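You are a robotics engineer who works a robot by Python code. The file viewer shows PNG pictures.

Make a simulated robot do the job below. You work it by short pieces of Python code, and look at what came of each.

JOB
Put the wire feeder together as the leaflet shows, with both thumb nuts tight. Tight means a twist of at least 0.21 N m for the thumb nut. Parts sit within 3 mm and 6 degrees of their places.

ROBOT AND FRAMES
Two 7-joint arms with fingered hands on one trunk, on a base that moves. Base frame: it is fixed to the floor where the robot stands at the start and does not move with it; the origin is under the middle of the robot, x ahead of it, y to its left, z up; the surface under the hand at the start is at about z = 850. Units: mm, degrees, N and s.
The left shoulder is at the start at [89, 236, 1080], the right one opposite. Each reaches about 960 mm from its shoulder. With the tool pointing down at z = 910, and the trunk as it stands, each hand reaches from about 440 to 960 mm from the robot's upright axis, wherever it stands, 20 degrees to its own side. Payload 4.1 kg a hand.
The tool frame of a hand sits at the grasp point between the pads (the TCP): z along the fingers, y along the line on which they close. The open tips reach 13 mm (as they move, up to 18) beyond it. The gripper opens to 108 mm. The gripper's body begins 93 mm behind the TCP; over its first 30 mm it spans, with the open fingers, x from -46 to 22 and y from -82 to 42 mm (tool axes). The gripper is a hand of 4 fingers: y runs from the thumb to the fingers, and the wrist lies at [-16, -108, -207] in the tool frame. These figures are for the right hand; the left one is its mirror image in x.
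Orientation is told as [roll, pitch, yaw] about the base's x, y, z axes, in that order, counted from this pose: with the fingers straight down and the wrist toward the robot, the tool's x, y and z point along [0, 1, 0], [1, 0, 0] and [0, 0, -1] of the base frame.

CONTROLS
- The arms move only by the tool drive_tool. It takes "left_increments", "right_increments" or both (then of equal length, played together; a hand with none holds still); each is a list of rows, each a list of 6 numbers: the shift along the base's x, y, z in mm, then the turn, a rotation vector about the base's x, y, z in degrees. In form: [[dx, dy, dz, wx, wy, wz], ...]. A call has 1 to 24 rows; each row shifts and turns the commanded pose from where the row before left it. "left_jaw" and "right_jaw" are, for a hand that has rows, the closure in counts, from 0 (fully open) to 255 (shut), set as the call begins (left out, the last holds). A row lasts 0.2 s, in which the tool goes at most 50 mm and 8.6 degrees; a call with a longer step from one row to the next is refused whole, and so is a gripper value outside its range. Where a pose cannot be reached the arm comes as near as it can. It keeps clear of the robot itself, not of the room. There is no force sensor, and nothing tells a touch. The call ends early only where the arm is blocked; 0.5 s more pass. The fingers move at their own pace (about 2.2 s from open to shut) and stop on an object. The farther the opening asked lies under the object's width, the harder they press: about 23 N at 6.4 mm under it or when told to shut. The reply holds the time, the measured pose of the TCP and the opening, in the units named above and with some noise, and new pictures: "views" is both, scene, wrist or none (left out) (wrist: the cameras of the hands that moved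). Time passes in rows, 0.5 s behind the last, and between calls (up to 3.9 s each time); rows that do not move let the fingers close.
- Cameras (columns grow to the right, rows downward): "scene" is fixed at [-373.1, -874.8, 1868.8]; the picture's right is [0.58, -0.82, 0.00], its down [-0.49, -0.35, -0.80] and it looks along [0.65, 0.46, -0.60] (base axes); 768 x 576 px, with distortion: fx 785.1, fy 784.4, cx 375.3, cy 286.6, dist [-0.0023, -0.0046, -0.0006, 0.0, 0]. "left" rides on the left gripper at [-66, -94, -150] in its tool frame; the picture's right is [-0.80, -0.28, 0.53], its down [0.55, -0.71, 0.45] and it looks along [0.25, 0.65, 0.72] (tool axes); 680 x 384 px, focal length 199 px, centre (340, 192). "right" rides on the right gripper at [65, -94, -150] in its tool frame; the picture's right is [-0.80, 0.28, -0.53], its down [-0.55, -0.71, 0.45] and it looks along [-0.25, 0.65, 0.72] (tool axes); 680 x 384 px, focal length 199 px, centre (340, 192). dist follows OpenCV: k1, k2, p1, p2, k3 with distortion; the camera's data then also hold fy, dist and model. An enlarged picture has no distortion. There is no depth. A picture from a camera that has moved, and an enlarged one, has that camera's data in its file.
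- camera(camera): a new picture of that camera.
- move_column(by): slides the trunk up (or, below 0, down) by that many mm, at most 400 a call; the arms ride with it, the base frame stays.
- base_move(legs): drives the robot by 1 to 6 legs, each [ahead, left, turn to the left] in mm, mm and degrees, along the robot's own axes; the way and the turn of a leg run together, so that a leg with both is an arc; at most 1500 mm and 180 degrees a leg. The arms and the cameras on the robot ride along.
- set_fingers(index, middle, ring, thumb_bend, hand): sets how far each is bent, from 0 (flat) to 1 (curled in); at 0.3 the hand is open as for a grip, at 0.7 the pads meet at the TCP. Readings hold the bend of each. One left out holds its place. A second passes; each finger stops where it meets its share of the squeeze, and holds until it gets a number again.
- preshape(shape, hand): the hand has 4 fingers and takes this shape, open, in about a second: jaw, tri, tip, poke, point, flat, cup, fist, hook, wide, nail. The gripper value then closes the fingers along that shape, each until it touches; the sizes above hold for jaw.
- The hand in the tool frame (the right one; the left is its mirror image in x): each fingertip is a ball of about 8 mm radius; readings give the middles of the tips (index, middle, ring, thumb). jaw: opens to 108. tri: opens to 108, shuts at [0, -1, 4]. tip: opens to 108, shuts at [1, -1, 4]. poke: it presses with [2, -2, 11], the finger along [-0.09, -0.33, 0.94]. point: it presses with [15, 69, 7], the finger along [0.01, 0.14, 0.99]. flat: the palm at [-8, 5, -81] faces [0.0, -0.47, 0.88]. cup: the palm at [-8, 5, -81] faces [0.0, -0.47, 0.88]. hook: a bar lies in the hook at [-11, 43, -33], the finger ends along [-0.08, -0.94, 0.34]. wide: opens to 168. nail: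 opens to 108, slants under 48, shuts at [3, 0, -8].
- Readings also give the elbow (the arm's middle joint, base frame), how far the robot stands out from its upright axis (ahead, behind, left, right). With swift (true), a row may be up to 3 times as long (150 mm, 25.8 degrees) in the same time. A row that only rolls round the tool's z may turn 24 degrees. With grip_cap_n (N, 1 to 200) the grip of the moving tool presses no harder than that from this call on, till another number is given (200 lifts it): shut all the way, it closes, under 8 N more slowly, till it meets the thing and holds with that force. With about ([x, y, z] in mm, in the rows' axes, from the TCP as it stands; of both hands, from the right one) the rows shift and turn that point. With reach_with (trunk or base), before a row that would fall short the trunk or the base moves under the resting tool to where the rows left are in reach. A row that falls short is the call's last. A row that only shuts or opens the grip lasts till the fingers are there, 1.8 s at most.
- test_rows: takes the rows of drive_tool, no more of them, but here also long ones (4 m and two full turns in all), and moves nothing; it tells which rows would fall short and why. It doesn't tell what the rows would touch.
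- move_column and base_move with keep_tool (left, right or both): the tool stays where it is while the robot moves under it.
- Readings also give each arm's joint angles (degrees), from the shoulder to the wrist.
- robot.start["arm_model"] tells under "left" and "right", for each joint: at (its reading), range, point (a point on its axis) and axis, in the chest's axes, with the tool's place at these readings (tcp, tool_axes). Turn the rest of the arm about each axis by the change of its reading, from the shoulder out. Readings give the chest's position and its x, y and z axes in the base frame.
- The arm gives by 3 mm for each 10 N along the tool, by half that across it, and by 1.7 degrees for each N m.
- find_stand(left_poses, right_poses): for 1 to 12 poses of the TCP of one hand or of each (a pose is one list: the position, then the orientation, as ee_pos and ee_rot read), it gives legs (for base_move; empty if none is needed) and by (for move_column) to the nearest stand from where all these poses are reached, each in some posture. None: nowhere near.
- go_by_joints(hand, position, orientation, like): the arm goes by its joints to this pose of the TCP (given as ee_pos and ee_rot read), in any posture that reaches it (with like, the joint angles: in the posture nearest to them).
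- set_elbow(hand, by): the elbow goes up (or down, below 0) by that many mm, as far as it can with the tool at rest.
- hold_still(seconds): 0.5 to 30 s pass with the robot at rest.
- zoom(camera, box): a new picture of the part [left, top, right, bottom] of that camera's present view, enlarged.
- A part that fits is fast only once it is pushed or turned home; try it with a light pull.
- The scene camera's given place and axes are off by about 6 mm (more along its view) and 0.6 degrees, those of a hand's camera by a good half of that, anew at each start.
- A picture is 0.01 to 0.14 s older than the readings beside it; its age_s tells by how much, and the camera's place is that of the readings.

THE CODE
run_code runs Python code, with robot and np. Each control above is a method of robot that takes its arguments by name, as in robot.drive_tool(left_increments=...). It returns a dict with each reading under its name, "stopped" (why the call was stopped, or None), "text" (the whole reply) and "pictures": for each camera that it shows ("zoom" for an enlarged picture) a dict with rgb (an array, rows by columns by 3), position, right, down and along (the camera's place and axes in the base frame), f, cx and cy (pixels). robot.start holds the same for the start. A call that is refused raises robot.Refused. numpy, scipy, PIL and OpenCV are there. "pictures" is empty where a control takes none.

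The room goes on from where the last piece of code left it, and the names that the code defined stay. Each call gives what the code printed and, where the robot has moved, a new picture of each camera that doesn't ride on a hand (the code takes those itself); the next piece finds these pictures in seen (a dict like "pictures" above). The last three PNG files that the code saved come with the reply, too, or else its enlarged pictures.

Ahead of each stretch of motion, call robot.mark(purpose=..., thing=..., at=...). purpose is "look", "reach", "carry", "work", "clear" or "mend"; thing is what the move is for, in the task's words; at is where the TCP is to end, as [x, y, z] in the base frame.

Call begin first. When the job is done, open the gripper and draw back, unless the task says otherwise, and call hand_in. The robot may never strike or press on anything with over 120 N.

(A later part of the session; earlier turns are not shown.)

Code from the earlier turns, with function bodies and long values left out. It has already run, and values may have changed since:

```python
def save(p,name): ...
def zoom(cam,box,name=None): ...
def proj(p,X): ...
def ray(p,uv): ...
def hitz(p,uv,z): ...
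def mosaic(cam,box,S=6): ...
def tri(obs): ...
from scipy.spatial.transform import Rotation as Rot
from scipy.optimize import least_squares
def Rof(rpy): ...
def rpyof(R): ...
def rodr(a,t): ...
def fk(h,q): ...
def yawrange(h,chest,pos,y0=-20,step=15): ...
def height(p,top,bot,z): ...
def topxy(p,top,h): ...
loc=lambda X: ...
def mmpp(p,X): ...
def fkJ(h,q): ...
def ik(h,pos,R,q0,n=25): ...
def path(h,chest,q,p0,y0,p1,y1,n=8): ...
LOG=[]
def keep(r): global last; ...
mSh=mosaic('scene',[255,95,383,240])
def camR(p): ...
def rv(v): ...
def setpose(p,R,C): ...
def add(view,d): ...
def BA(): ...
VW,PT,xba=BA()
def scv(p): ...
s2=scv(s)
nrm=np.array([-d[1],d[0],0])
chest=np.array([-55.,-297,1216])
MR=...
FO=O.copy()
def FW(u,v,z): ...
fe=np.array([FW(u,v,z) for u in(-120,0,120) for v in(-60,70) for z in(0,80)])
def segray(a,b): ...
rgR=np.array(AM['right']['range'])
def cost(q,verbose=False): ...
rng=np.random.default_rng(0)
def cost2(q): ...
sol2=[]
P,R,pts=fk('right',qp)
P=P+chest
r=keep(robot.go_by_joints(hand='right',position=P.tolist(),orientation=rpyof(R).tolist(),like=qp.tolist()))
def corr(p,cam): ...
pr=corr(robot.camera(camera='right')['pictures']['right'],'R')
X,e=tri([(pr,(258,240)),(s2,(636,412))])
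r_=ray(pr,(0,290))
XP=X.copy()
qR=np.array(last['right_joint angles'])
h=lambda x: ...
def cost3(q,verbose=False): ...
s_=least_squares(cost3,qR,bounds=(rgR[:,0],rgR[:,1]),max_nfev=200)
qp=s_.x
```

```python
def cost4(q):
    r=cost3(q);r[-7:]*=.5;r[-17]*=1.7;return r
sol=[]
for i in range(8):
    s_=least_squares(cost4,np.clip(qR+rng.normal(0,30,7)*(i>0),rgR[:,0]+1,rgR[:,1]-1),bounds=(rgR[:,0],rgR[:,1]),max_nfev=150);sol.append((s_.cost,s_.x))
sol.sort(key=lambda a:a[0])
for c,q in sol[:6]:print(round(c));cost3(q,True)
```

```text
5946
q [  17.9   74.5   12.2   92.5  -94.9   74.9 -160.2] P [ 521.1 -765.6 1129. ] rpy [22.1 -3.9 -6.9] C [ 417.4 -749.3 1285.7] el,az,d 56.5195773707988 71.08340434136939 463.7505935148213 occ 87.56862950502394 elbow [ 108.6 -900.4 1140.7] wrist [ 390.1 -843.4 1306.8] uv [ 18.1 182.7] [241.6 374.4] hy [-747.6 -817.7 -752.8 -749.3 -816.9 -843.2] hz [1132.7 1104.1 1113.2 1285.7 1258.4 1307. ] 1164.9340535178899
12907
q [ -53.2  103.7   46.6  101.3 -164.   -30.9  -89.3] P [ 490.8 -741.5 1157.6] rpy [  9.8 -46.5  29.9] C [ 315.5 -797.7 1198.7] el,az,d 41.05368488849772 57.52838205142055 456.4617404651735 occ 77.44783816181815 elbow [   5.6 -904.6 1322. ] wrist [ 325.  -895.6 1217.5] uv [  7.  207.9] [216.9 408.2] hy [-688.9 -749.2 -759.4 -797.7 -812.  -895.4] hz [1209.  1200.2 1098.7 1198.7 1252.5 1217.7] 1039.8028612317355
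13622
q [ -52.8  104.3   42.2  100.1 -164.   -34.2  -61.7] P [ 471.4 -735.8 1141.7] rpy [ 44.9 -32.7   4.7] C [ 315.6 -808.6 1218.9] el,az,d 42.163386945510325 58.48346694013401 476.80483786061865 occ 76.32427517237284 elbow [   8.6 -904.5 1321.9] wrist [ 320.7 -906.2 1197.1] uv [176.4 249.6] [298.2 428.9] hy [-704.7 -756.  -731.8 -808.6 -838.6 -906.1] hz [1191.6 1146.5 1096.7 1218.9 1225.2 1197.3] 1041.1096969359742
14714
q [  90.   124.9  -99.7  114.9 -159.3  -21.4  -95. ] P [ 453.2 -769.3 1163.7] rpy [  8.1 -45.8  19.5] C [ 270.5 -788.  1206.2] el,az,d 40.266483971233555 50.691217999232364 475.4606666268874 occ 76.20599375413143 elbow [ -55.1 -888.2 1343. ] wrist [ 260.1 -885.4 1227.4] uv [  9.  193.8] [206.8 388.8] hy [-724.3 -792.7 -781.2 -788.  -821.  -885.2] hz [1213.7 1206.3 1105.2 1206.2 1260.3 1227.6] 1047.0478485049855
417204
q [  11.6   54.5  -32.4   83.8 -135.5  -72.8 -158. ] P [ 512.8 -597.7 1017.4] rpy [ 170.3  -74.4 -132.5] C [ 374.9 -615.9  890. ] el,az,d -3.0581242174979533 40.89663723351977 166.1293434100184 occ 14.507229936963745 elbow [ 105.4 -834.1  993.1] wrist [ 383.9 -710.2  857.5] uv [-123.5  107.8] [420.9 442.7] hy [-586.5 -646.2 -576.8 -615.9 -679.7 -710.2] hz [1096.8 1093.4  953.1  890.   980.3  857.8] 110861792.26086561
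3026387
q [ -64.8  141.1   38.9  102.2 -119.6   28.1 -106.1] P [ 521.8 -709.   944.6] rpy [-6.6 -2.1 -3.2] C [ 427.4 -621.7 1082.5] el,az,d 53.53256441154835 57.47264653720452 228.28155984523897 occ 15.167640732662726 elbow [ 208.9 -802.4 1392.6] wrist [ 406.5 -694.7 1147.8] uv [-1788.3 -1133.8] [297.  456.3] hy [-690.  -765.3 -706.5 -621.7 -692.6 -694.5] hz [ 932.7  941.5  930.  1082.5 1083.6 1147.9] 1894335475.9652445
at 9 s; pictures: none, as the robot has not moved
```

```python
lib=r'''
import numpy as np, cv2
from scipy.optimize import least_squares
from scipy.ndimage import map_coordinates
from PIL import Image
def Rz(a):
    a=np.radians(a);return np.array([[np.cos(a),-np.sin(a),0],[np.sin(a),np.cos(a),0],[0,0,1]])
def unit(a): return a/np.maximum(np.linalg.norm(a,axis=-1,keepdims=True),1e-9)
# prims: ('box',lo,hi,r) ('cyl',c(3: base centre),axis,r,h,chamfer) ('loop',pts) ('circ',c,r) ('ball',c,r) ('cap',a,b,r)
def basis(ax):
    ax=np.array(ax,float);e1=np.cross(ax,[0,0,1.]) if abs(ax[2])<.9 else np.array([1.,0,0]);e1=unit(e1);return e1,np.cross(ax,e1),ax
def samples(pr,C,inner=True):
    P=[];T=[];M=[]
    k=pr[0]
    if k=='box':
        lo,hi,r=np.array(pr[1],float),np.array(pr[2],float),pr[3];c=(lo+hi)/2;hs=(hi-lo)/2-r;E=np.eye(3);t=np.linspace(-.9,.9,10)[:,None]
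        for a in range(3):
            b,d=(a+1)%3,(a+2)%3
            for sb in(-1,1):
                for sd in(-1,1):
                    m=c+sb*hs[b]*E[b]+sd*hs[d]*E[d];w=C-m;f1=sb*w[b]>0;f2=sd*w[d]>0;nm=(sb*E[b]+sd*E[d])/2**.5
                    if f1!=f2:
                        n=unit(np.cross(E[a],w));n=n*np.sign(n@nm)
                    else:n=nm
                    P.append(m+r*n+t*hs[a]*E[a]);T.append(np.tile(E[a],(10,1)));M.append(np.full(10,(f1!=f2) or (f1 and f2 and inner)))
    elif k=='cyl':
        c,ax,r,h,ch=np.array(pr[1],float),pr[2],pr[3],pr[4],pr[5];e1,e2,e3=basis(ax)
        n=40 if r>7 else 20;a=np.arange(n)*2*np.pi/n;N=np.cos(a)[:,None]*e1+np.sin(a)[:,None]*e2;Tn=np.cross(e3,N)
        for sg,z in((1,h-ch),(-1,ch)):
            m=c+z*e3+(r-ch)*N;w=C-m;f1=(w*N).sum(1)>0;f2=sg*(w@e3)>0;nm=(N+sg*e3)/2**.5
            nn=unit(np.cross(Tn,w));nn*=np.sign((nn*nm).sum(1))[:,None];nn=np.where((f1!=f2)[:,None],nn,nm)
            P.append(m+ch*nn);T.append(Tn);M.append((f1!=f2)|(f1&f2&bool(inner and ch<.6)))
        w=C-c;w=w-(w@e3)*e3;d=np.linalg.norm(w);w/=d;sd=np.cross(e3,w);ca=min(r/d,1);sa=np.sqrt(1-ca*ca);t=np.linspace(ch+.3,h-ch-.3,8)[:,None]
        for sg in(-1,1):
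            P.append(c+r*(ca*w+sg*sa*sd)+t*e3);T.append(np.tile(e3,(8,1)));M.append(np.full(8,True))
    elif k=='loop':
        Q=np.array(pr[1],float);n=pr[2] if len(pr)>2 else 5;t=np.linspace(.15,.85,n)[:,None]
        for i in range(len(Q)):
            a,b=Q[i],Q[(i+1)%len(Q)];P.append(a+t*(b-a));T.append(np.tile(unit(b-a),(n,1)));M.append(np.full(n,True))
    elif k=='seg':
        a,b=np.array(pr[1],float),np.array(pr[2],float);n=pr[3];t=np.linspace(0,1,n)[:,None];P.append(a+t*(b-a));T.append(np.tile(unit(b-a),(n,1)));M.append(np.full(n,True))
    elif k=='circ':
        a=np.arange(32)*np.pi/16;N=np.c_[np.cos(a),np.sin(a),0*a];P.append(np.array(pr[1])+pr[2]*N);T.append(np.cross([0,0,1],N));M.append(np.full(32,True))
    elif k=='ball':
        c=np.array(pr[1],float);w=unit(C-c);e1=unit(np.cross(w,[0,0,1.]));e2=np.cross(w,e1);a=np.arange(40)*np.pi/20;N=np.cos(a)[:,None]*e1+np.sin(a)[:,None]*e2
        s=pr[2]/np.linalg.norm(C-c);P.append(c+pr[2]*(N*np.sqrt(1-s*s)+s*w));T.append(np.cross(w,N));M.append(np.full(40,True) if len(pr)<4 else (N@np.array(pr[3])>pr[4]))
    else: return np.zeros((0,3)),np.zeros((0,3)),np.zeros(0,bool)
    return np.concatenate(P),np.concatenate(T),np.concatenate(M)
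def inside(pr,X,g=0.):
    k=pr[0]
    if k in('box','obox'): return ((X>np.array(pr[1])-g)&(X<np.array(pr[2])+g)).all(-1)
    if k in('cyl','ocyl'):
        D=X-np.array(pr[1]);z=D@np.array(pr[2],float);return (z>-g)&(z<pr[4]+g)&((D*D).sum(-1)-z*z<(pr[3]+g)**2)
    if k=='cap':
        a,b=np.array(pr[1],float),np.array(pr[2],float);t=np.clip((X-a)@(b-a)/((b-a)@(b-a)),0,1);D=X-a-t[...,None]*(b-a);return (D*D).sum(-1)<pr[3]**2
    return None
def gather(objs,C,inner=True):
    P=[];T=[];M=[];I=[];j=0
    for o in objs:
        R,t,prs=o[:3];Cl=R.T@(C-t)
        for pr in prs:
            p,tt,m=samples(pr,Cl,inner);P.append(p@R.T+t);T.append(tt@R.T);M.append(m);I.append(np.full(len(p),j));j+=1
    return np.concatenate(P),np.concatenate(T),np.concatenate(M),np.concatenate(I)
DS=np.r_[np.arange(1.2,30,1.2),np.arange(30,130,2.5)]
def visible(P,I,C,objs,occ=()):
    X=P[:,None]+unit(C-P)[:,None]*DS[None,:,None];vis=np.ones(len(P),bool);j=0
    for o in list(objs)+list(occ):
        R,t,prs=o[:3];Xl=None
        for pr in prs:
            if pr[0] in('box','obox','cyl','ocyl','cap'):
                if Xl is None:Xl=(X-t)@R
                vis&=~(inside(pr,Xl,-.05).any(1)&(I!=j))
            j+=1
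    return vis
def prj(p,X):
    X=X-p['position'];z=np.maximum(X@p['along'],1)
    return np.c_[p['cx']+p['f']*(X@p['right'])/z,p['cy']+p['f']*(X@p['down'])/z]
def edges(p,uv,n,rng,thr):
    if 'sm' not in p: p['sm']=cv2.GaussianBlur(np.asarray(p['rgb']).astype(np.float32),(0,0),.8)
    s=np.linspace(-rng-1,rng+1,int(6*(rng+1))+1);tg=np.c_[-n[:,1],n[:,0]];acc=0
    for k in(-2,0,2):
        G=(uv[:,None]+k*tg[:,None]+s[None,:,None]*n[:,None]).astype(np.float32)
        acc=acc+cv2.remap(p['sm'],G[...,0],G[...,1],cv2.INTER_CUBIC,borderMode=cv2.BORDER_REPLICATE)/3
    g=np.linalg.norm(np.gradient(acc,s,axis=1),axis=2)/3**.5
    pk=np.zeros_like(g);pk[:,1:-1]=np.where((g[:,1:-1]>=g[:,:-2])&(g[:,1:-1]>=g[:,2:]),g[:,1:-1],0)
    i=np.clip((np.sqrt(pk)*np.exp(-.5*(s/rng)**2)).argmax(1),1,len(s)-2);r=np.arange(len(uv));a,b,c=g[r,i-1],g[r,i],g[r,i+1]
    d=s[i]+(s[1]-s[0])*np.clip(.5*(a-c)/np.minimum(a-2*b+c,-1e-6),-1,1)
    return d,np.clip((pk[r,i]-thr*.4)/thr,0,1)
def efit(fn,x0,sig,rngs=(8,5,3,2),thr=2.5,inner=True,xp=None,verbose=True):
    """fn(x)->list of (view, objs, occluders)"""
    x=np.array(x0,float);xp=x.copy() if xp is None else np.array(xp,float);sig=np.array(sig,float);free=sig>0
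    for rg in rngs:
        D=[]
        for p,objs,occ in fn(x):
            P,T,M,I=gather(objs,p['position'],inner);uv=prj(p,P);H,W=p['rgb'].shape[:2]
            M=M&(uv[:,0]>6)&(uv[:,1]>6)&(uv[:,0]<W-6)&(uv[:,1]<H-6);idx=np.where(M)[0]
            if len(idx): idx=idx[visible(P[idx],I[idx],p['position'],objs,occ)]
            if not len(idx): D.append(None);continue
            t=unit(prj(p,P[idx]+.1*T[idx])-uv[idx]);n=np.c_[-t[:,1],t[:,0]];d,w=edges(p,uv[idx],n,rg*p.get('rs',1),thr)
            D.append((idx,uv[idx]+d[:,None]*n,n,w))
        def raw(xx):
            return [((prj(p,gather(objs,p['position'],inner)[0][d[0]])-d[1])*d[2]).sum(1) for (p,objs,occ),d in zip(fn(xx),D) if d is not None]
        w0=np.concatenate([d[3] for d in D if d is not None]);r=np.concatenate(raw(x));J=[]
        for i in np.where(free)[0]:
            xx=x.copy();xx[i]+=.01;J.append((np.concatenate(raw(xx))-r)/.01)
        J=np.array(J).T;dx=np.zeros(free.sum());c=max(.6,rg/4)
        for it in range(12):
            e=r+J@dx;w=w0/(1+(e/c)**2)*.5
            A=J.T@(w[:,None]*J)+np.diag(sig[free]**-2.);dx=np.linalg.solve(A,-J.T@(w*r)-(x-xp)[free]/sig[free]**2)
        x[free]+=dx
    sd=np.zeros(len(x));sd[free]=np.sqrt(np.diag(np.linalg.inv(A)))
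    if verbose: print(' fit',[(int(((abs(e)<1)&(d[3]>.3)).sum()),len(e)) for e,d in zip(raw(x),[d for d in D if d is not None])],end=' ')
    return x,sd
def overlay(p,objs,occ=(),size=480,margin=30,inner=True,box=None,gain=1.25,draw=True):
    P,T,M,I=gather(objs,p['position'],inner);M=M&visible(P,I,p['position'],objs,occ);ua=prj(p,P);uv=ua[M]
    if box is None:
        lo,hi=ua.min(0)-margin,ua.max(0)+margin;c=(lo+hi)/2;w=(hi-lo).max()
    else: c,w=np.array(box[:2]),box[2]
    s=size/w;A=np.array([[s,0,size/2-s*c[0]],[0,s,size/2-s*c[1]]])
    im=cv2.warpAffine(np.asarray(p['rgb']).astype(np.uint8),A,(size,size),flags=cv2.INTER_CUBIC);im=np.clip(im*float(gain),0,255).astype(np.uint8)
    if draw:
        for a in uv*s+A[:,2]: cv2.circle(im,(int(a[0]*16),int(a[1]*16)),16,(255,0,255),-1,cv2.LINE_AA,4)
    return im
def sheet(ims,name='o.png',cols=3):
    ims=list(ims)
    while len(ims)>cols and len(ims)%cols: ims.append(ims[0]*0)
    Image.fromarray(np.vstack([np.hstack(ims[i:i+cols]) for i in range(0,len(ims),cols)])).save(name)
'''
open('lib.py','w').write(lib);exec(lib)
np.set_printoptions(precision=2,suppress=True,linewidth=170)
vT,vL1,vL2,vR1,vL0=VW['mT'],VW['mL1'],VW['mL2'],VW['mR1'],VW['mL']
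for a,b in zip([(394,353),(421,337),(494,377),(467,395)],[(568,1108),(552,1059),(672,1027),(685,1085)]): print('brass',tri([(vT,a),(vL1,b)]))
for a in [(274,277),(303,262),(352,292),(323,309)]: print('blue',hitz(vT,a,893))
for a,b in zip([(728,762),(772,760),(775,821),(730,824)],[(37,1059),(100,1046),(89,1136),(17,1150)]): print('green',tri([(vT,a),(vR1,b)]))
```

```text
brass (array([518.16, 220.85, 897.63]), array([0.1, 0.1]))
brass (array([530.64, 219.21, 897.98]), array([0.64, 0.64]))
brass (array([526.96, 176.91, 900.13]), array([2.15, 2.15]))
brass (array([514.38, 180.94, 898.22]), array([0.03, 0.03]))
blue [530.99 296.62 893.  ]
blue [543.94 295.16 893.  ]
blue [540.71 266.37 893.  ]
blue [527.   267.02 893.  ]
green (array([425.26, -23.44, 891.87]), array([0.49, 0.49]))
green (array([433.68, -33.99, 892.36]), array([0.09, 0.09]))
green (array([411.92, -54.75, 892.62]), array([0.18, 0.18]))
green (array([403.69, -42.85, 891.32]), array([0.38, 0.38]))
at 9 s; pictures: none, as the robot has not moved
```

```python
def guide(L,W,H,nose=None,tab=(18,8,8),r=.8):
    pr=[('box',(-L/2,-W/2,0),(L/2,W/2,H),r)]
    if tab:pr.append(('box',(-tab[0]/2,-tab[1]/2,-tab[2]),(tab[0]/2,tab[1]/2,0),.4))
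    if nose:pr.append(('cyl',(L/2,0,nose[0]),(1,0,0),nose[1],nose[2],1.5))
    return pr
fn=lambda x:[(v,[(Rz(x[3]),x[:3],guide(*x[4:7],tab=None))],[]) for v in(vT,vL1,vL2)]
xb,sd=efit(fn,[522.5,200,870.5,-96.3,40,13,27.5],[3,3,.3,3,3,3,3]);print(xb,sd)
ims=[overlay(*a,size=360) for a in fn(xb)]
fn=lambda x:[(v,[(Rz(x[3]),x[:3],guide(*x[4:7],nose=x[7:10],tab=None))],[]) for v in(vT,vL1)]
xl,sd=efit(fn,[532,280,870.5,83.7,30,14,27,16,6,14],[3,3,.3,3,3,3,3,3,2,3],rngs=(12,8,5,3,2));print(xl,sd)
ims+=[overlay(*a,size=360) for a in fn(xl)]
fn=lambda x:[(v,[(Rz(x[3]),x[:3],guide(*x[4:7],nose=x[7:10],tab=x[10:13]))],[]) for v in(vT,vR1)]
xg,sd=efit(fn,[418.7,-38.8,865,-137,30,14,27,16,6,14,18,8,9],[3,3,2,3,3,3,3,3,2,3,.5,.5,3],rngs=(12,8,5,3,2));print(xg,sd)
ims+=[overlay(*a,size=360) for a in fn(xg)]
sheet(ims,cols=4)
```

```text
fit [(78, 90), (78, 90), (56, 69)] [522.25 200.68 870.58 -95.74  40.04  13.39  28.04] [0.05 0.09 0.15 0.22 0.17 0.1  0.19]
Traceback (most recent call last):
  File "code26", line 11, in <module>
    xl,sd=efit(fn,[532,280,870.5,83.7,30,14,27,16,6,14],[3,3,.3,3,3,3,3,3,2,3],rngs=(12,8,5,3,2));print(xl,sd)
          ~~~~^^^^^^^^^^^^^^^^^^^^^^^^^^^^^^^^^^^^^^^^^^^^^^^^^^^^^^^^^^^^^^^^^^^^^^^^^^^^^^^^^^^
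  File "code26", line 10, in <lambda>
    fn=lambda x:[(v,[(Rz(x[3]),x[:3],guide(*x[4:7],nose=x[7:10],tab=None))],[]) for v in(vT,vL1)]
                                     ~~~~~^^^^^^^^^^^^^^^^^^^^^^^^^^^^^^^
  File "code26", line 5, in guide
    if nose:pr.append(('cyl',(L/2,0,nose[0]),(1,0,0),nose[1],nose[2],1.5))
       ^^^^
ValueError: The truth value of an array with more than one element is ambiguous. Use a.any() or a.all()
at 9 s; pictures: none, as the robot has not moved
```

```python
def guide(L,W,H,nose=None,tab=(18,8,8),r=.8):
    pr=[('box',(-L/2,-W/2,0),(L/2,W/2,H),r)]
    if tab is not None:pr.append(('box',(-tab[0]/2,-tab[1]/2,-tab[2]),(tab[0]/2,tab[1]/2,0),.4))
    if nose is not None:pr.append(('cyl',(L/2,0,nose[0]),(1,0,0),nose[1],nose[2],1.5))
    return pr
xl,sd=efit(fn,[532,280,870.5,83.7,30,14,27,16,6,14],[3,3,.3,3,3,3,3,3,2,3],rngs=(12,8,5,3,2));print(xl,sd)
ims+=[overlay(*a,size=360) for a in fn(xl)]
fn=lambda x:[(v,[(Rz(x[3]),x[:3],guide(*x[4:7],nose=x[7:10],tab=x[10:13]))],[]) for v in(vT,vR1)]
xg,sd=efit(fn,[418.7,-38.8,865,-137,30,14,27,16,6,14,18,8,9],[3,3,2,3,3,3,3,3,2,3,.5,.5,3],rngs=(12,8,5,3,2));print(xg,sd)
ims+=[overlay(*a,size=360) for a in fn(xg)]
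sheet(ims,cols=4)
```

```text
fit [(87, 110), (83, 91)] [530.79 275.79 870.65  84.26  30.25  13.89  27.38  16.17   6.12  14.94] [0.06 0.16 0.17 0.23 0.29 0.13 0.21 0.32 0.13 0.41]
 fit [(106, 121), (104, 114)] [ 418.38  -38.25  865.2  -137.12   29.51   13.91   27.57   16.12    5.93   16.     17.99    7.91    7.85] [0.06 0.09 0.33 0.19 0.16 0.1  0.34 0.37 0.06 0.2  0.5  0.38 0.64]
at 9 s; pictures: o.png
```

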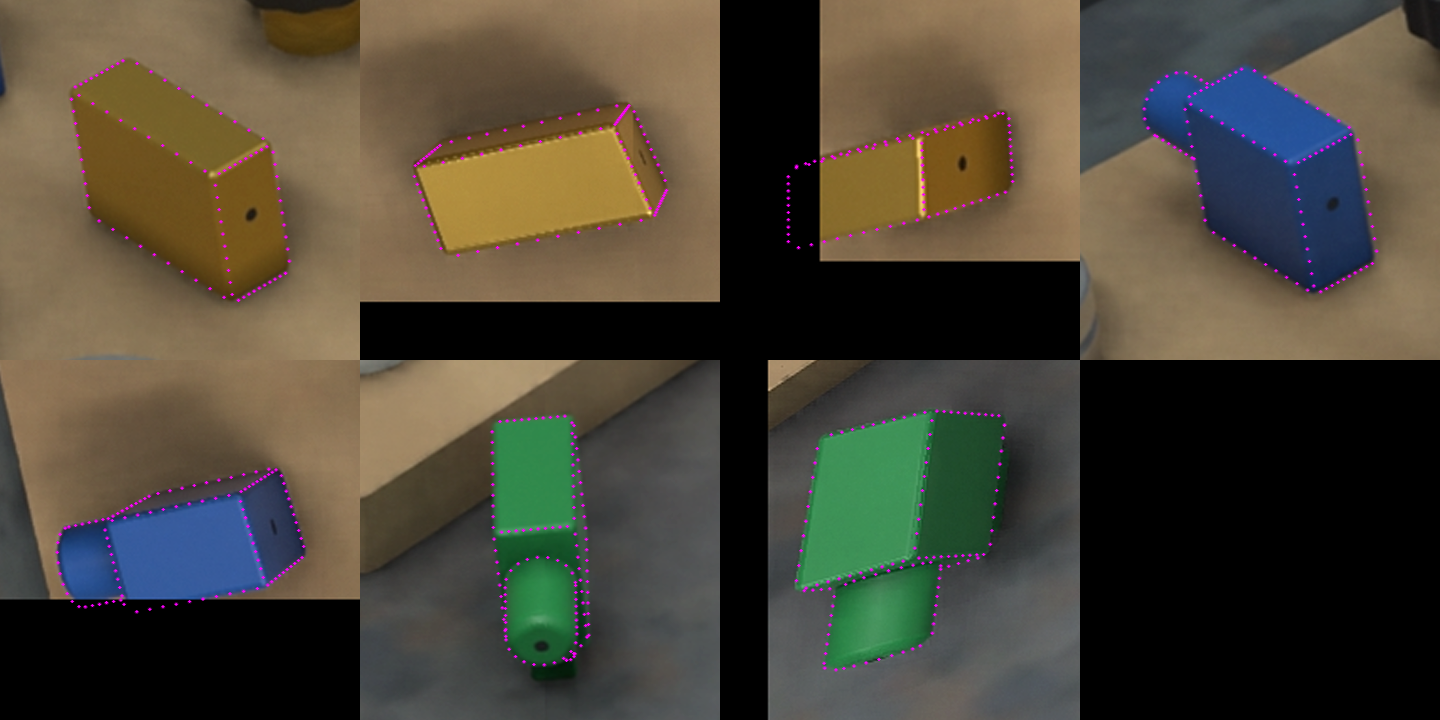

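```python
mL2h=mosaic('left',[285,160,398,335]); mL2h=setpose(mL2h,camR(vL2),vL2['position'])
vSh=scv(mSh)
tips=np.array(last['left_fingertips']);Rt=Rof([0.1,0.1,0.3])
def fn(x):
    return [(v,[(Rt,x[:3],[('ball',t,x[3],(0,0,1),0.15) for t in tips])],[]) for v in(mL2h,vSh)]
x0=[587.4,-114.3,1129.1,8]
ims=[overlay(*a,size=700) for a in fn(np.array(x0))];sheet(ims)
```

```text
at 9 s; pictures: o.png
```

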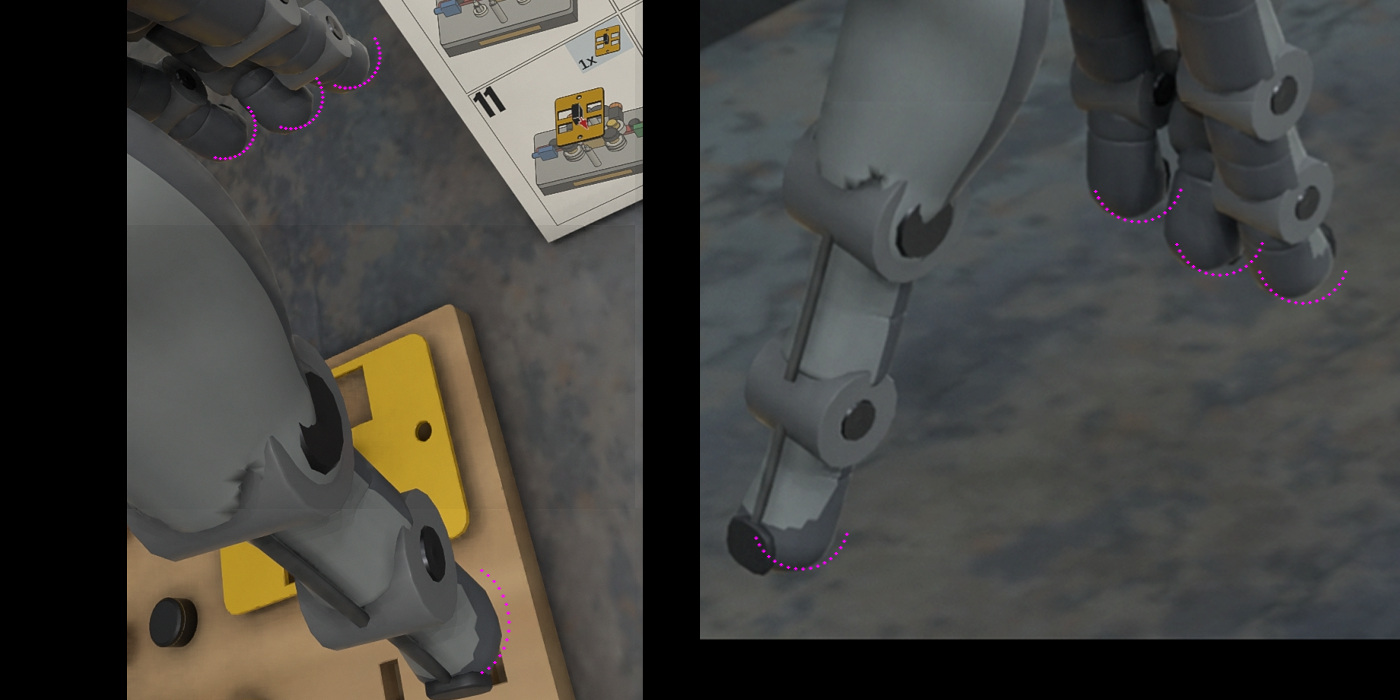

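```python
mot=r'''
CMD={}
def rows_to(h,pts,R1,n=None,v=38.,w=7.5,rot=(0,1),rad=40):
    """smooth rows from the commanded pose through pts; the turn runs over the share rot of the way"""
    p0,Ra=CMD[h];Q=[np.array(p0,float)]+[np.array(p,float) for p in pts];L=[Q[0]]
    for i in range(1,len(Q)-1):
        a,b,c=Q[i-1],Q[i],Q[i+1];r1=min(rad,.5*np.linalg.norm(b-a));r2=min(rad,.5*np.linalg.norm(c-b));A=b+r1*unit(a-b);B=b+r2*unit(c-b)
        L+=[(1-t)**2*A+2*t*(1-t)*b+t*t*B for t in np.linspace(0,1,9)]
    L=np.array(L+[Q[-1]]);S=np.r_[0,np.cumsum(np.linalg.norm(np.diff(L,axis=0),axis=1))];D=S[-1]
    W=np.degrees(R1) if np.ndim(R1)==1 else np.degrees(Rot.from_matrix(R1@Ra.T).as_rotvec())
    def mk(n):
        t=(np.arange(n)+.5)/n;sp=np.minimum(1,np.minimum(t,1-t)*max(n/2.5,3.0));f=np.r_[0,np.cumsum(sp)]/sp.sum()
        Pp=np.array([np.interp(f*D,S,L[:,k]) for k in range(3)]).T if D>1e-6 else np.tile(Q[0],(n+1,1))
        g=np.clip((f-rot[0])/(rot[1]-rot[0]),0,1)
        return np.c_[np.diff(Pp,axis=0),np.diff(g)[:,None]*W]
    if n is None:
        n=1
        while True:
            r=mk(n)
            if np.linalg.norm(r[:,:3],axis=1).max()<=v and np.linalg.norm(r[:,3:],axis=1).max()<=w:break
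            n+=1
    return mk(n)
def adv(h,rows):
    p,R=CMD[h]
    for r in rows: p=p+np.array(r[:3]);R=rv(np.radians(r[3:]))@R
    CMD[h]=(p,R)
def status(r):
    p,R=CMD['left'];e=np.array(r['left_ee_pos'])-p
    print(f"t{r['time_s']} stop={r['stopped']} cmd{p} rpy{rpyof(R)} read-cmd{e} rot{np.degrees(Rot.from_matrix(Rof(r['left_ee_rot'])@R.T).as_rotvec())} open {r['left_opening']} tips {r['left_fingertips']} q {np.round(r['left_joint angles']).astype(int).tolist()} elbow {np.round(r['left_elbow']).astype(int).tolist()} chest z {r['chest position'][2]}")
    x=[l for l in r['text'].split('\n') if not l.startswith(('left_','right_','time_s','trunk travel','robot x','stands out','chest'))]
    if x:print('  !!',x)
def play(rows,jaw=None,rr=None,test=True,quiet=False,**kw):
    rows=np.asarray(rows,float)
    for i in range(0,len(rows),24):
        a=dict(left_increments=rows[i:i+24].tolist())
        if rr is not None:a['right_increments']=np.asarray(rr)[i:i+24].tolist()
        if test and np.abs(rows).sum()>30:
            t=robot.test_rows(**a)['text']
            if not t.startswith('every row'): raise RuntimeError(t)
        if jaw is not None:a['left_jaw']=int(round(jaw))
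        r=keep(robot.drive_tool(**a,**kw));adv('left',rows[i:i+24])
        if rr is not None:adv('right',np.asarray(rr)[i:i+24])
        LOG[-1]['cmd']=CMD['left']
        if r['stopped'] or not quiet: status(r)
        if r['stopped']: raise RuntimeError('stopped: '+str(r['stopped']))
    return r
def yawR(y):
    return Rof([0,0,y]) if np.ndim(y)==0 else (Rof(y) if np.ndim(y)==1 else y)
def go(pts,yaw=None,jaw=None,n=None,v=38.,rot=(0,1),turn=None,rad=40,w=7.5,**kw):
    pts=np.atleast_2d(np.array(pts,float));R1=CMD['left'][1] if yaw is None else yawR(yaw)
    if turn is not None:R1=np.radians([0,0,turn])
    return play(rows_to('left',pts,R1,n=n,v=v,rot=rot,rad=rad,w=w),jaw=jaw,**kw)
def cp(): return CMD['left'][0].copy()
def cR(): return CMD['left'][1].copy()
def up(z): return np.array([0,0,z],float)
'''
open('mot.py','w').write(mot);exec(mot)
CMD['left']=(np.array([587.4,-114.3,1129.1]),Rof([0.1,0.1,0.3]))
CMD['right']=(np.array([486.7,-825,1087]),Rof([32.3,-46.9,8.5]))
Pn,Rn=np.array([500,-762,1178.]),Rof([14,-38,20])
C=Pn+Rn@MR['t'];X=(fe-C)@(Rn@MR['R']);uv=199*X[:,:2]/X[:,2:]+[340,192];print(C,uv.min(0),uv.max(0))
Q=FW(112,20,0);print(Q[2]+(XP-Q)@nrm/((C-Q)@nrm)*(C[2]-Q[2]))
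rl=rows_to('left',[[535,130,1010],[522.2,200.7,935]],Rof([0,0,-5.7]));rr=rows_to('right',[[490,-815,1160],Pn],Rn,n=len(rl));print(len(rl))
print(robot.test_rows(left_increments=rl.tolist(),right_increments=rr.tolist())['text'])
q,e,m=ik('right',Pn-chest,Rn,qR);pts=fk('right',q)[2]+chest;print(q,e,pts[3],min(segray(pts[1],pts[3]),segray(pts[3],pts[5])))
```

```text
[ 327.93 -796.13 1247.21] [ 22.25 209.52] [206.13 411.04]
1073.8362515281428
13
every row is in reach
left fingertips at the last pose, as now bent (base frame): [[581.0, 186.0, 931.0], [584.0, 205.0, 931.0], [585.0, 223.0, 935.0], [461.0, 215.0, 933.0]]
right fingertips at the last pose, as now bent (base frame): [[543.0, -737.0, 1213.0], [553.0, -753.0, 1210.0], [559.0, -770.0, 1210.0], [459.0, -785.0, 1137.0]]
[ -10.06  131.14  -17.99   96.55 -127.26  -41.32 -104.07] 9.008007411098699e-08 [  60.88 -832.35 1454.9 ] 18.289443900581794
at 9 s; pictures: scene
```

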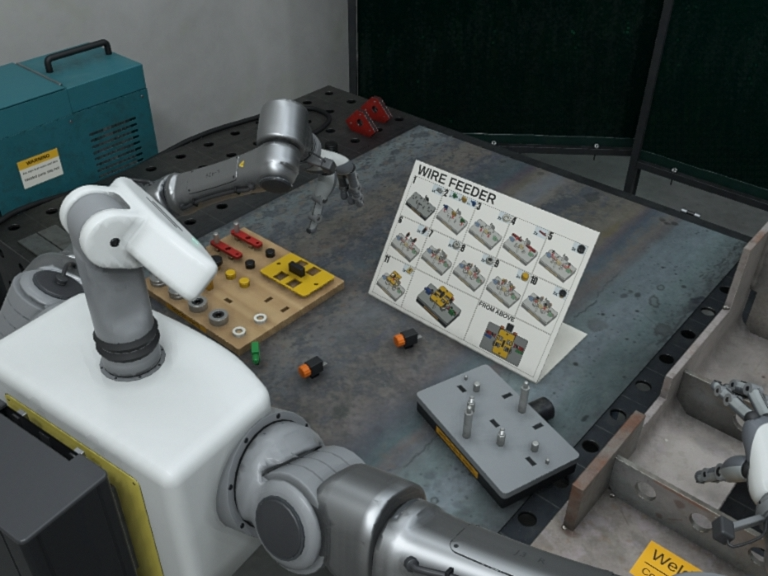

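```python
def cost5(q):
    r=cost3(q);r[-7:]*=.25;r[-17]*=.7;r[-18]*=2.5;return r
for st in ([-16.4,61,32.5,106.6,-92.6,52.3,-157.4],[-30,90,40,95,-140,-20,-100],qR):
    s_=least_squares(cost5,np.array(st,float),bounds=(rgR[:,0],rgR[:,1]),max_nfev=300);print(s_.cost);cost3(s_.x,True);sol.append((s_.cost,s_.x))
```

```text
7748.48375211881
q [  -1.21   54.83   40.8   101.04  -88.22   72.82 -161.39] P [ 442.88 -783.28 1131.71] rpy [ 46.43 -12.8  -15.09] C [ 305.55 -812.41 1257.62] el,az,d 44.74150580609619 57.44973388855473 509.62029594254307 occ 121.74838152508664 elbow [  28.66 -860.74 1012.95] wrist [ 271.01 -903.79 1235.4 ] uv [131.33 237.8 ] [288.22 379.94] hy [-777.48 -831.24 -757.59 -812.41 -875.65 -903.75] hz [1158.59 1104.89 1108.13 1257.62 1225.81 1235.6 ] 1054.4423051430174
7822.351836284516
q [ -10.45   68.42   38.41   98.86  -88.39   64.48 -160.51] P [ 446.24 -828.67 1129.27] rpy [ 34.51 -11.37 -18.41] C [ 318.86 -819.39 1268.03] el,az,d 45.637395523415314 59.82791710019313 516.3221828215006 occ 143.73605098170012 elbow [  -9.3  -899.07 1093.97] wrist [ 274.12 -909.   1266.14] uv [ 19.92 218.87] [232.68 377.19] hy [-826.57 -888.67 -801.16 -819.39 -896.75 -908.96] hz [1148.84 1106.63 1105.78 1268.03 1242.37 1266.32] 1054.7469180722915
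9460.494904213367
q [ -59.71  100.2    53.24  107.01 -162.07  -26.02  -96.21] P [ 474.75 -732.4  1153.51] rpy [  4.36 -48.21  31.83] C [ 295.48 -780.82 1186.38] el,az,d 40.07358743302844 53.17238025249598 446.5618580490581 occ 89.47864192515658 elbow [ -17.65 -906.38 1314.5 ] wrist [ 300.31 -878.16 1209.49] uv [  6.54 198.82] [221.47 399.12] hy [-679.08 -741.19 -751.52 -780.82 -796.34 -877.97] hz [1204.96 1201.11 1093.34 1186.38 1246.53 1209.7 ] 1045.4276027985384
at 9 s; pictures: none, as the robot has not moved
```

```python
qp=sol[-2][1]
for t in np.linspace(0,1,6):
    P,R,pts=fk('right',qR*(1-t)+qp*t);print(P+chest,P+chest+R@np.array([-7,-61,2]),pts[3]+chest)
mRside=mosaic('right',[20,20,150,150]); save(mRside,'z1.png')
```

```text
[ 480.44 -827.77 1093.23] [ 444.07 -837.95 1044.77] [  22.03 -911.42 1293.58]
[ 543.7  -863.67 1131.07] [ 510.94 -859.79 1079.25] [  11.32 -917.59 1255.  ]
[ 564.39 -897.66 1146.09] [ 530.61 -881.08 1097.53] [   2.8  -919.53 1215.29]
[ 552.01 -904.4  1139.66] [ 512.44 -879.17 1100.01] [  -3.48 -917.14 1174.9 ]
[ 512.68 -876.77 1129.26] [ 464.07 -851.35 1101.59] [  -7.51 -910.34 1134.29]
[ 446.24 -828.67 1129.27] [ 389.08 -814.53 1111.74] [  -9.3  -899.07 1093.97]
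at 9 s; pictures: z1.png
```

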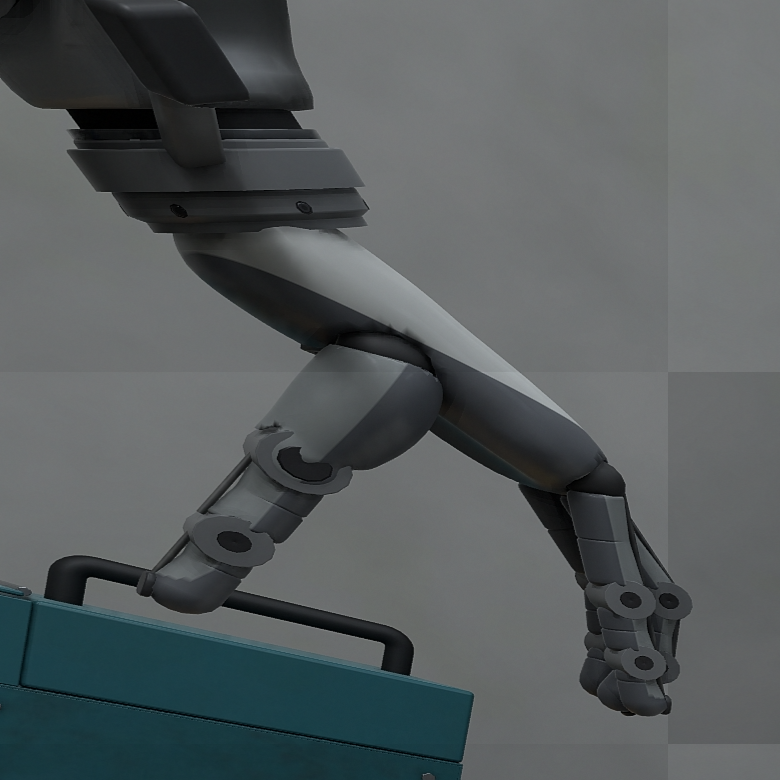

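```python
P,R,pts=fk('right',qp);P=P+chest
robot.mark(purpose='mend',thing='right arm higher, so its camera sees the wire feeder over the weldment',at=P.round().tolist())
r=keep(robot.go_by_joints(hand='right',position=P.tolist(),orientation=rpyof(R).tolist(),like=qp.tolist()));print(r['stopped'],r['right_ee_pos'],r['right_ee_rot'],r['right_joint angles'],r['right_elbow'],r['left_ee_pos'])
robot.mark(purpose='reach',thing='brass centre guide',at=[522,201,897])
r=keep(robot.preshape(shape='tri',hand='left'));status(r)
r=go([[535,150,1010],[522.2,200.7,935]],yaw=-5.7,jaw=165,views='wrist')
p=r['pictures']['left'];Rr=Rof(r['left_ee_rot']);print(Rr.T@(p['position']-r['left_ee_pos']),np.round(Rr.T@camR(p),4).tolist())
save(p,'left.png');save(robot.camera(camera='right')['pictures']['right'],'right.png')
```

```text
None [446.2, -828.2, 1130.2] [34.8, -11.3, -18.3] [-21.0, 75.6, 38.6, 98.9, -79.6, 54.3, -161.9] [-38.1, -909.1, 1140.3] [587.8, -113.6, 1129.6]
t13.7 stop=None cmd[ 587.4 -114.3 1129.1] rpy[0.1 0.1 0.3] read-cmd[0.3 0.7 0.6] rot[0. 0. 0.] open 105.3 tips [[-9.7, 60.9, 3.8], [9.4, 61.1, 4.6], [27.3, -7.9, -56.8], [6.9, -61.5, 2.0]] q [63, 49, -37, 120, 53, -104, 65] elbow [339, 157, 1155] chest z 1213.7
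t17.4 stop=None cmd[522.2 200.7 935. ] rpy[ 0.   0.  -5.7] read-cmd[-0.3  0.8  1.5] rot[-0.   0.   0.1] open 39.4 tips [[-8.9, 25.9, 4.2], [10.0, 27.3, 3.8], [27.5, -7.3, -59.3], [2.3, -27.9, 3.4]] q [12, 76, -17, 114, 59, -57, 30] elbow [83, 312, 1133] chest z 1217.8
  !! ["left joints allow a turn about the tool's z of: [190.0, -140.0]"]
[ -66.9   -93.02 -149.9 ] [[-0.7989, 0.5478, 0.2483], [-0.282, -0.7058, 0.6499], [0.5313, 0.4492, 0.7183]]
at 17 s; pictures: scene, left.png, right.png
```

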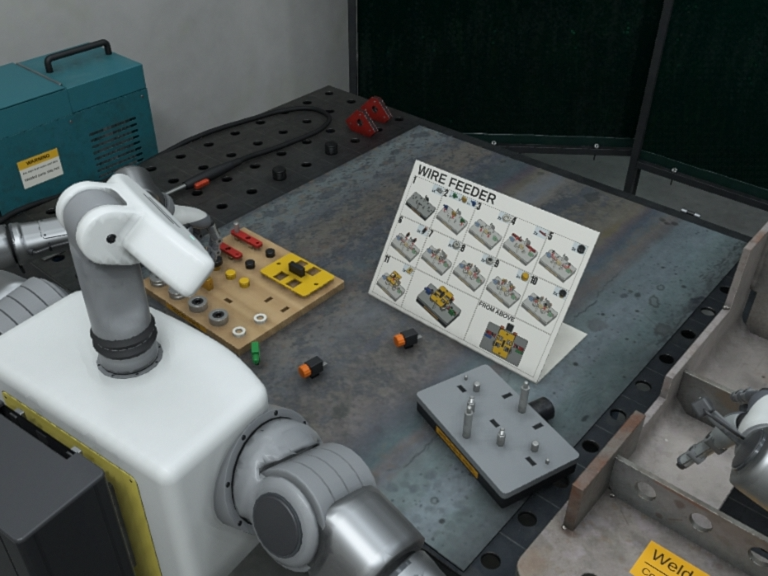

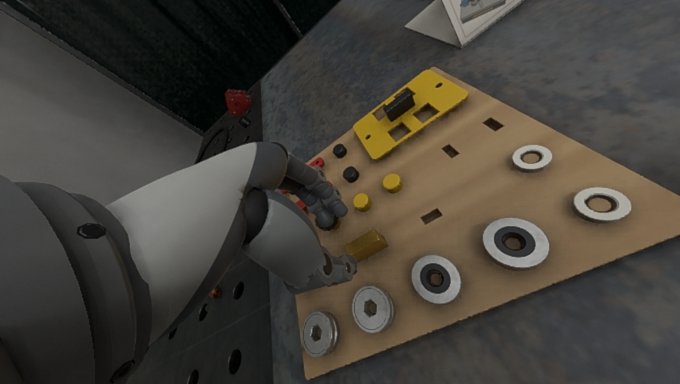

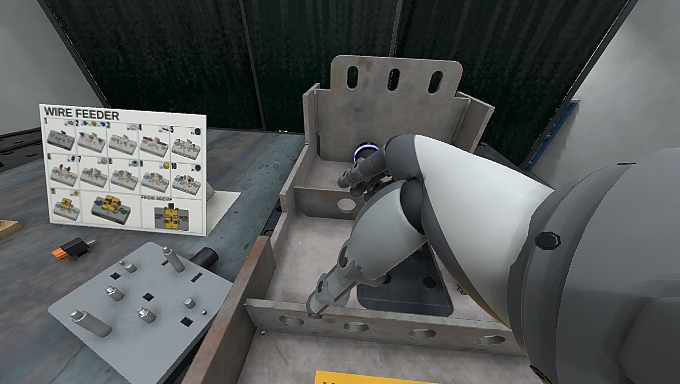

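```python
mL3=mosaic('left',[292,60,640,384],S=4.5); save(mL3,'mL3.png')
mR4=mosaic('right',[40,232,240,384]); save(mR4,'mR4.png')
```

```text
at 17 s; pictures: mL3.png, mR4.png
```

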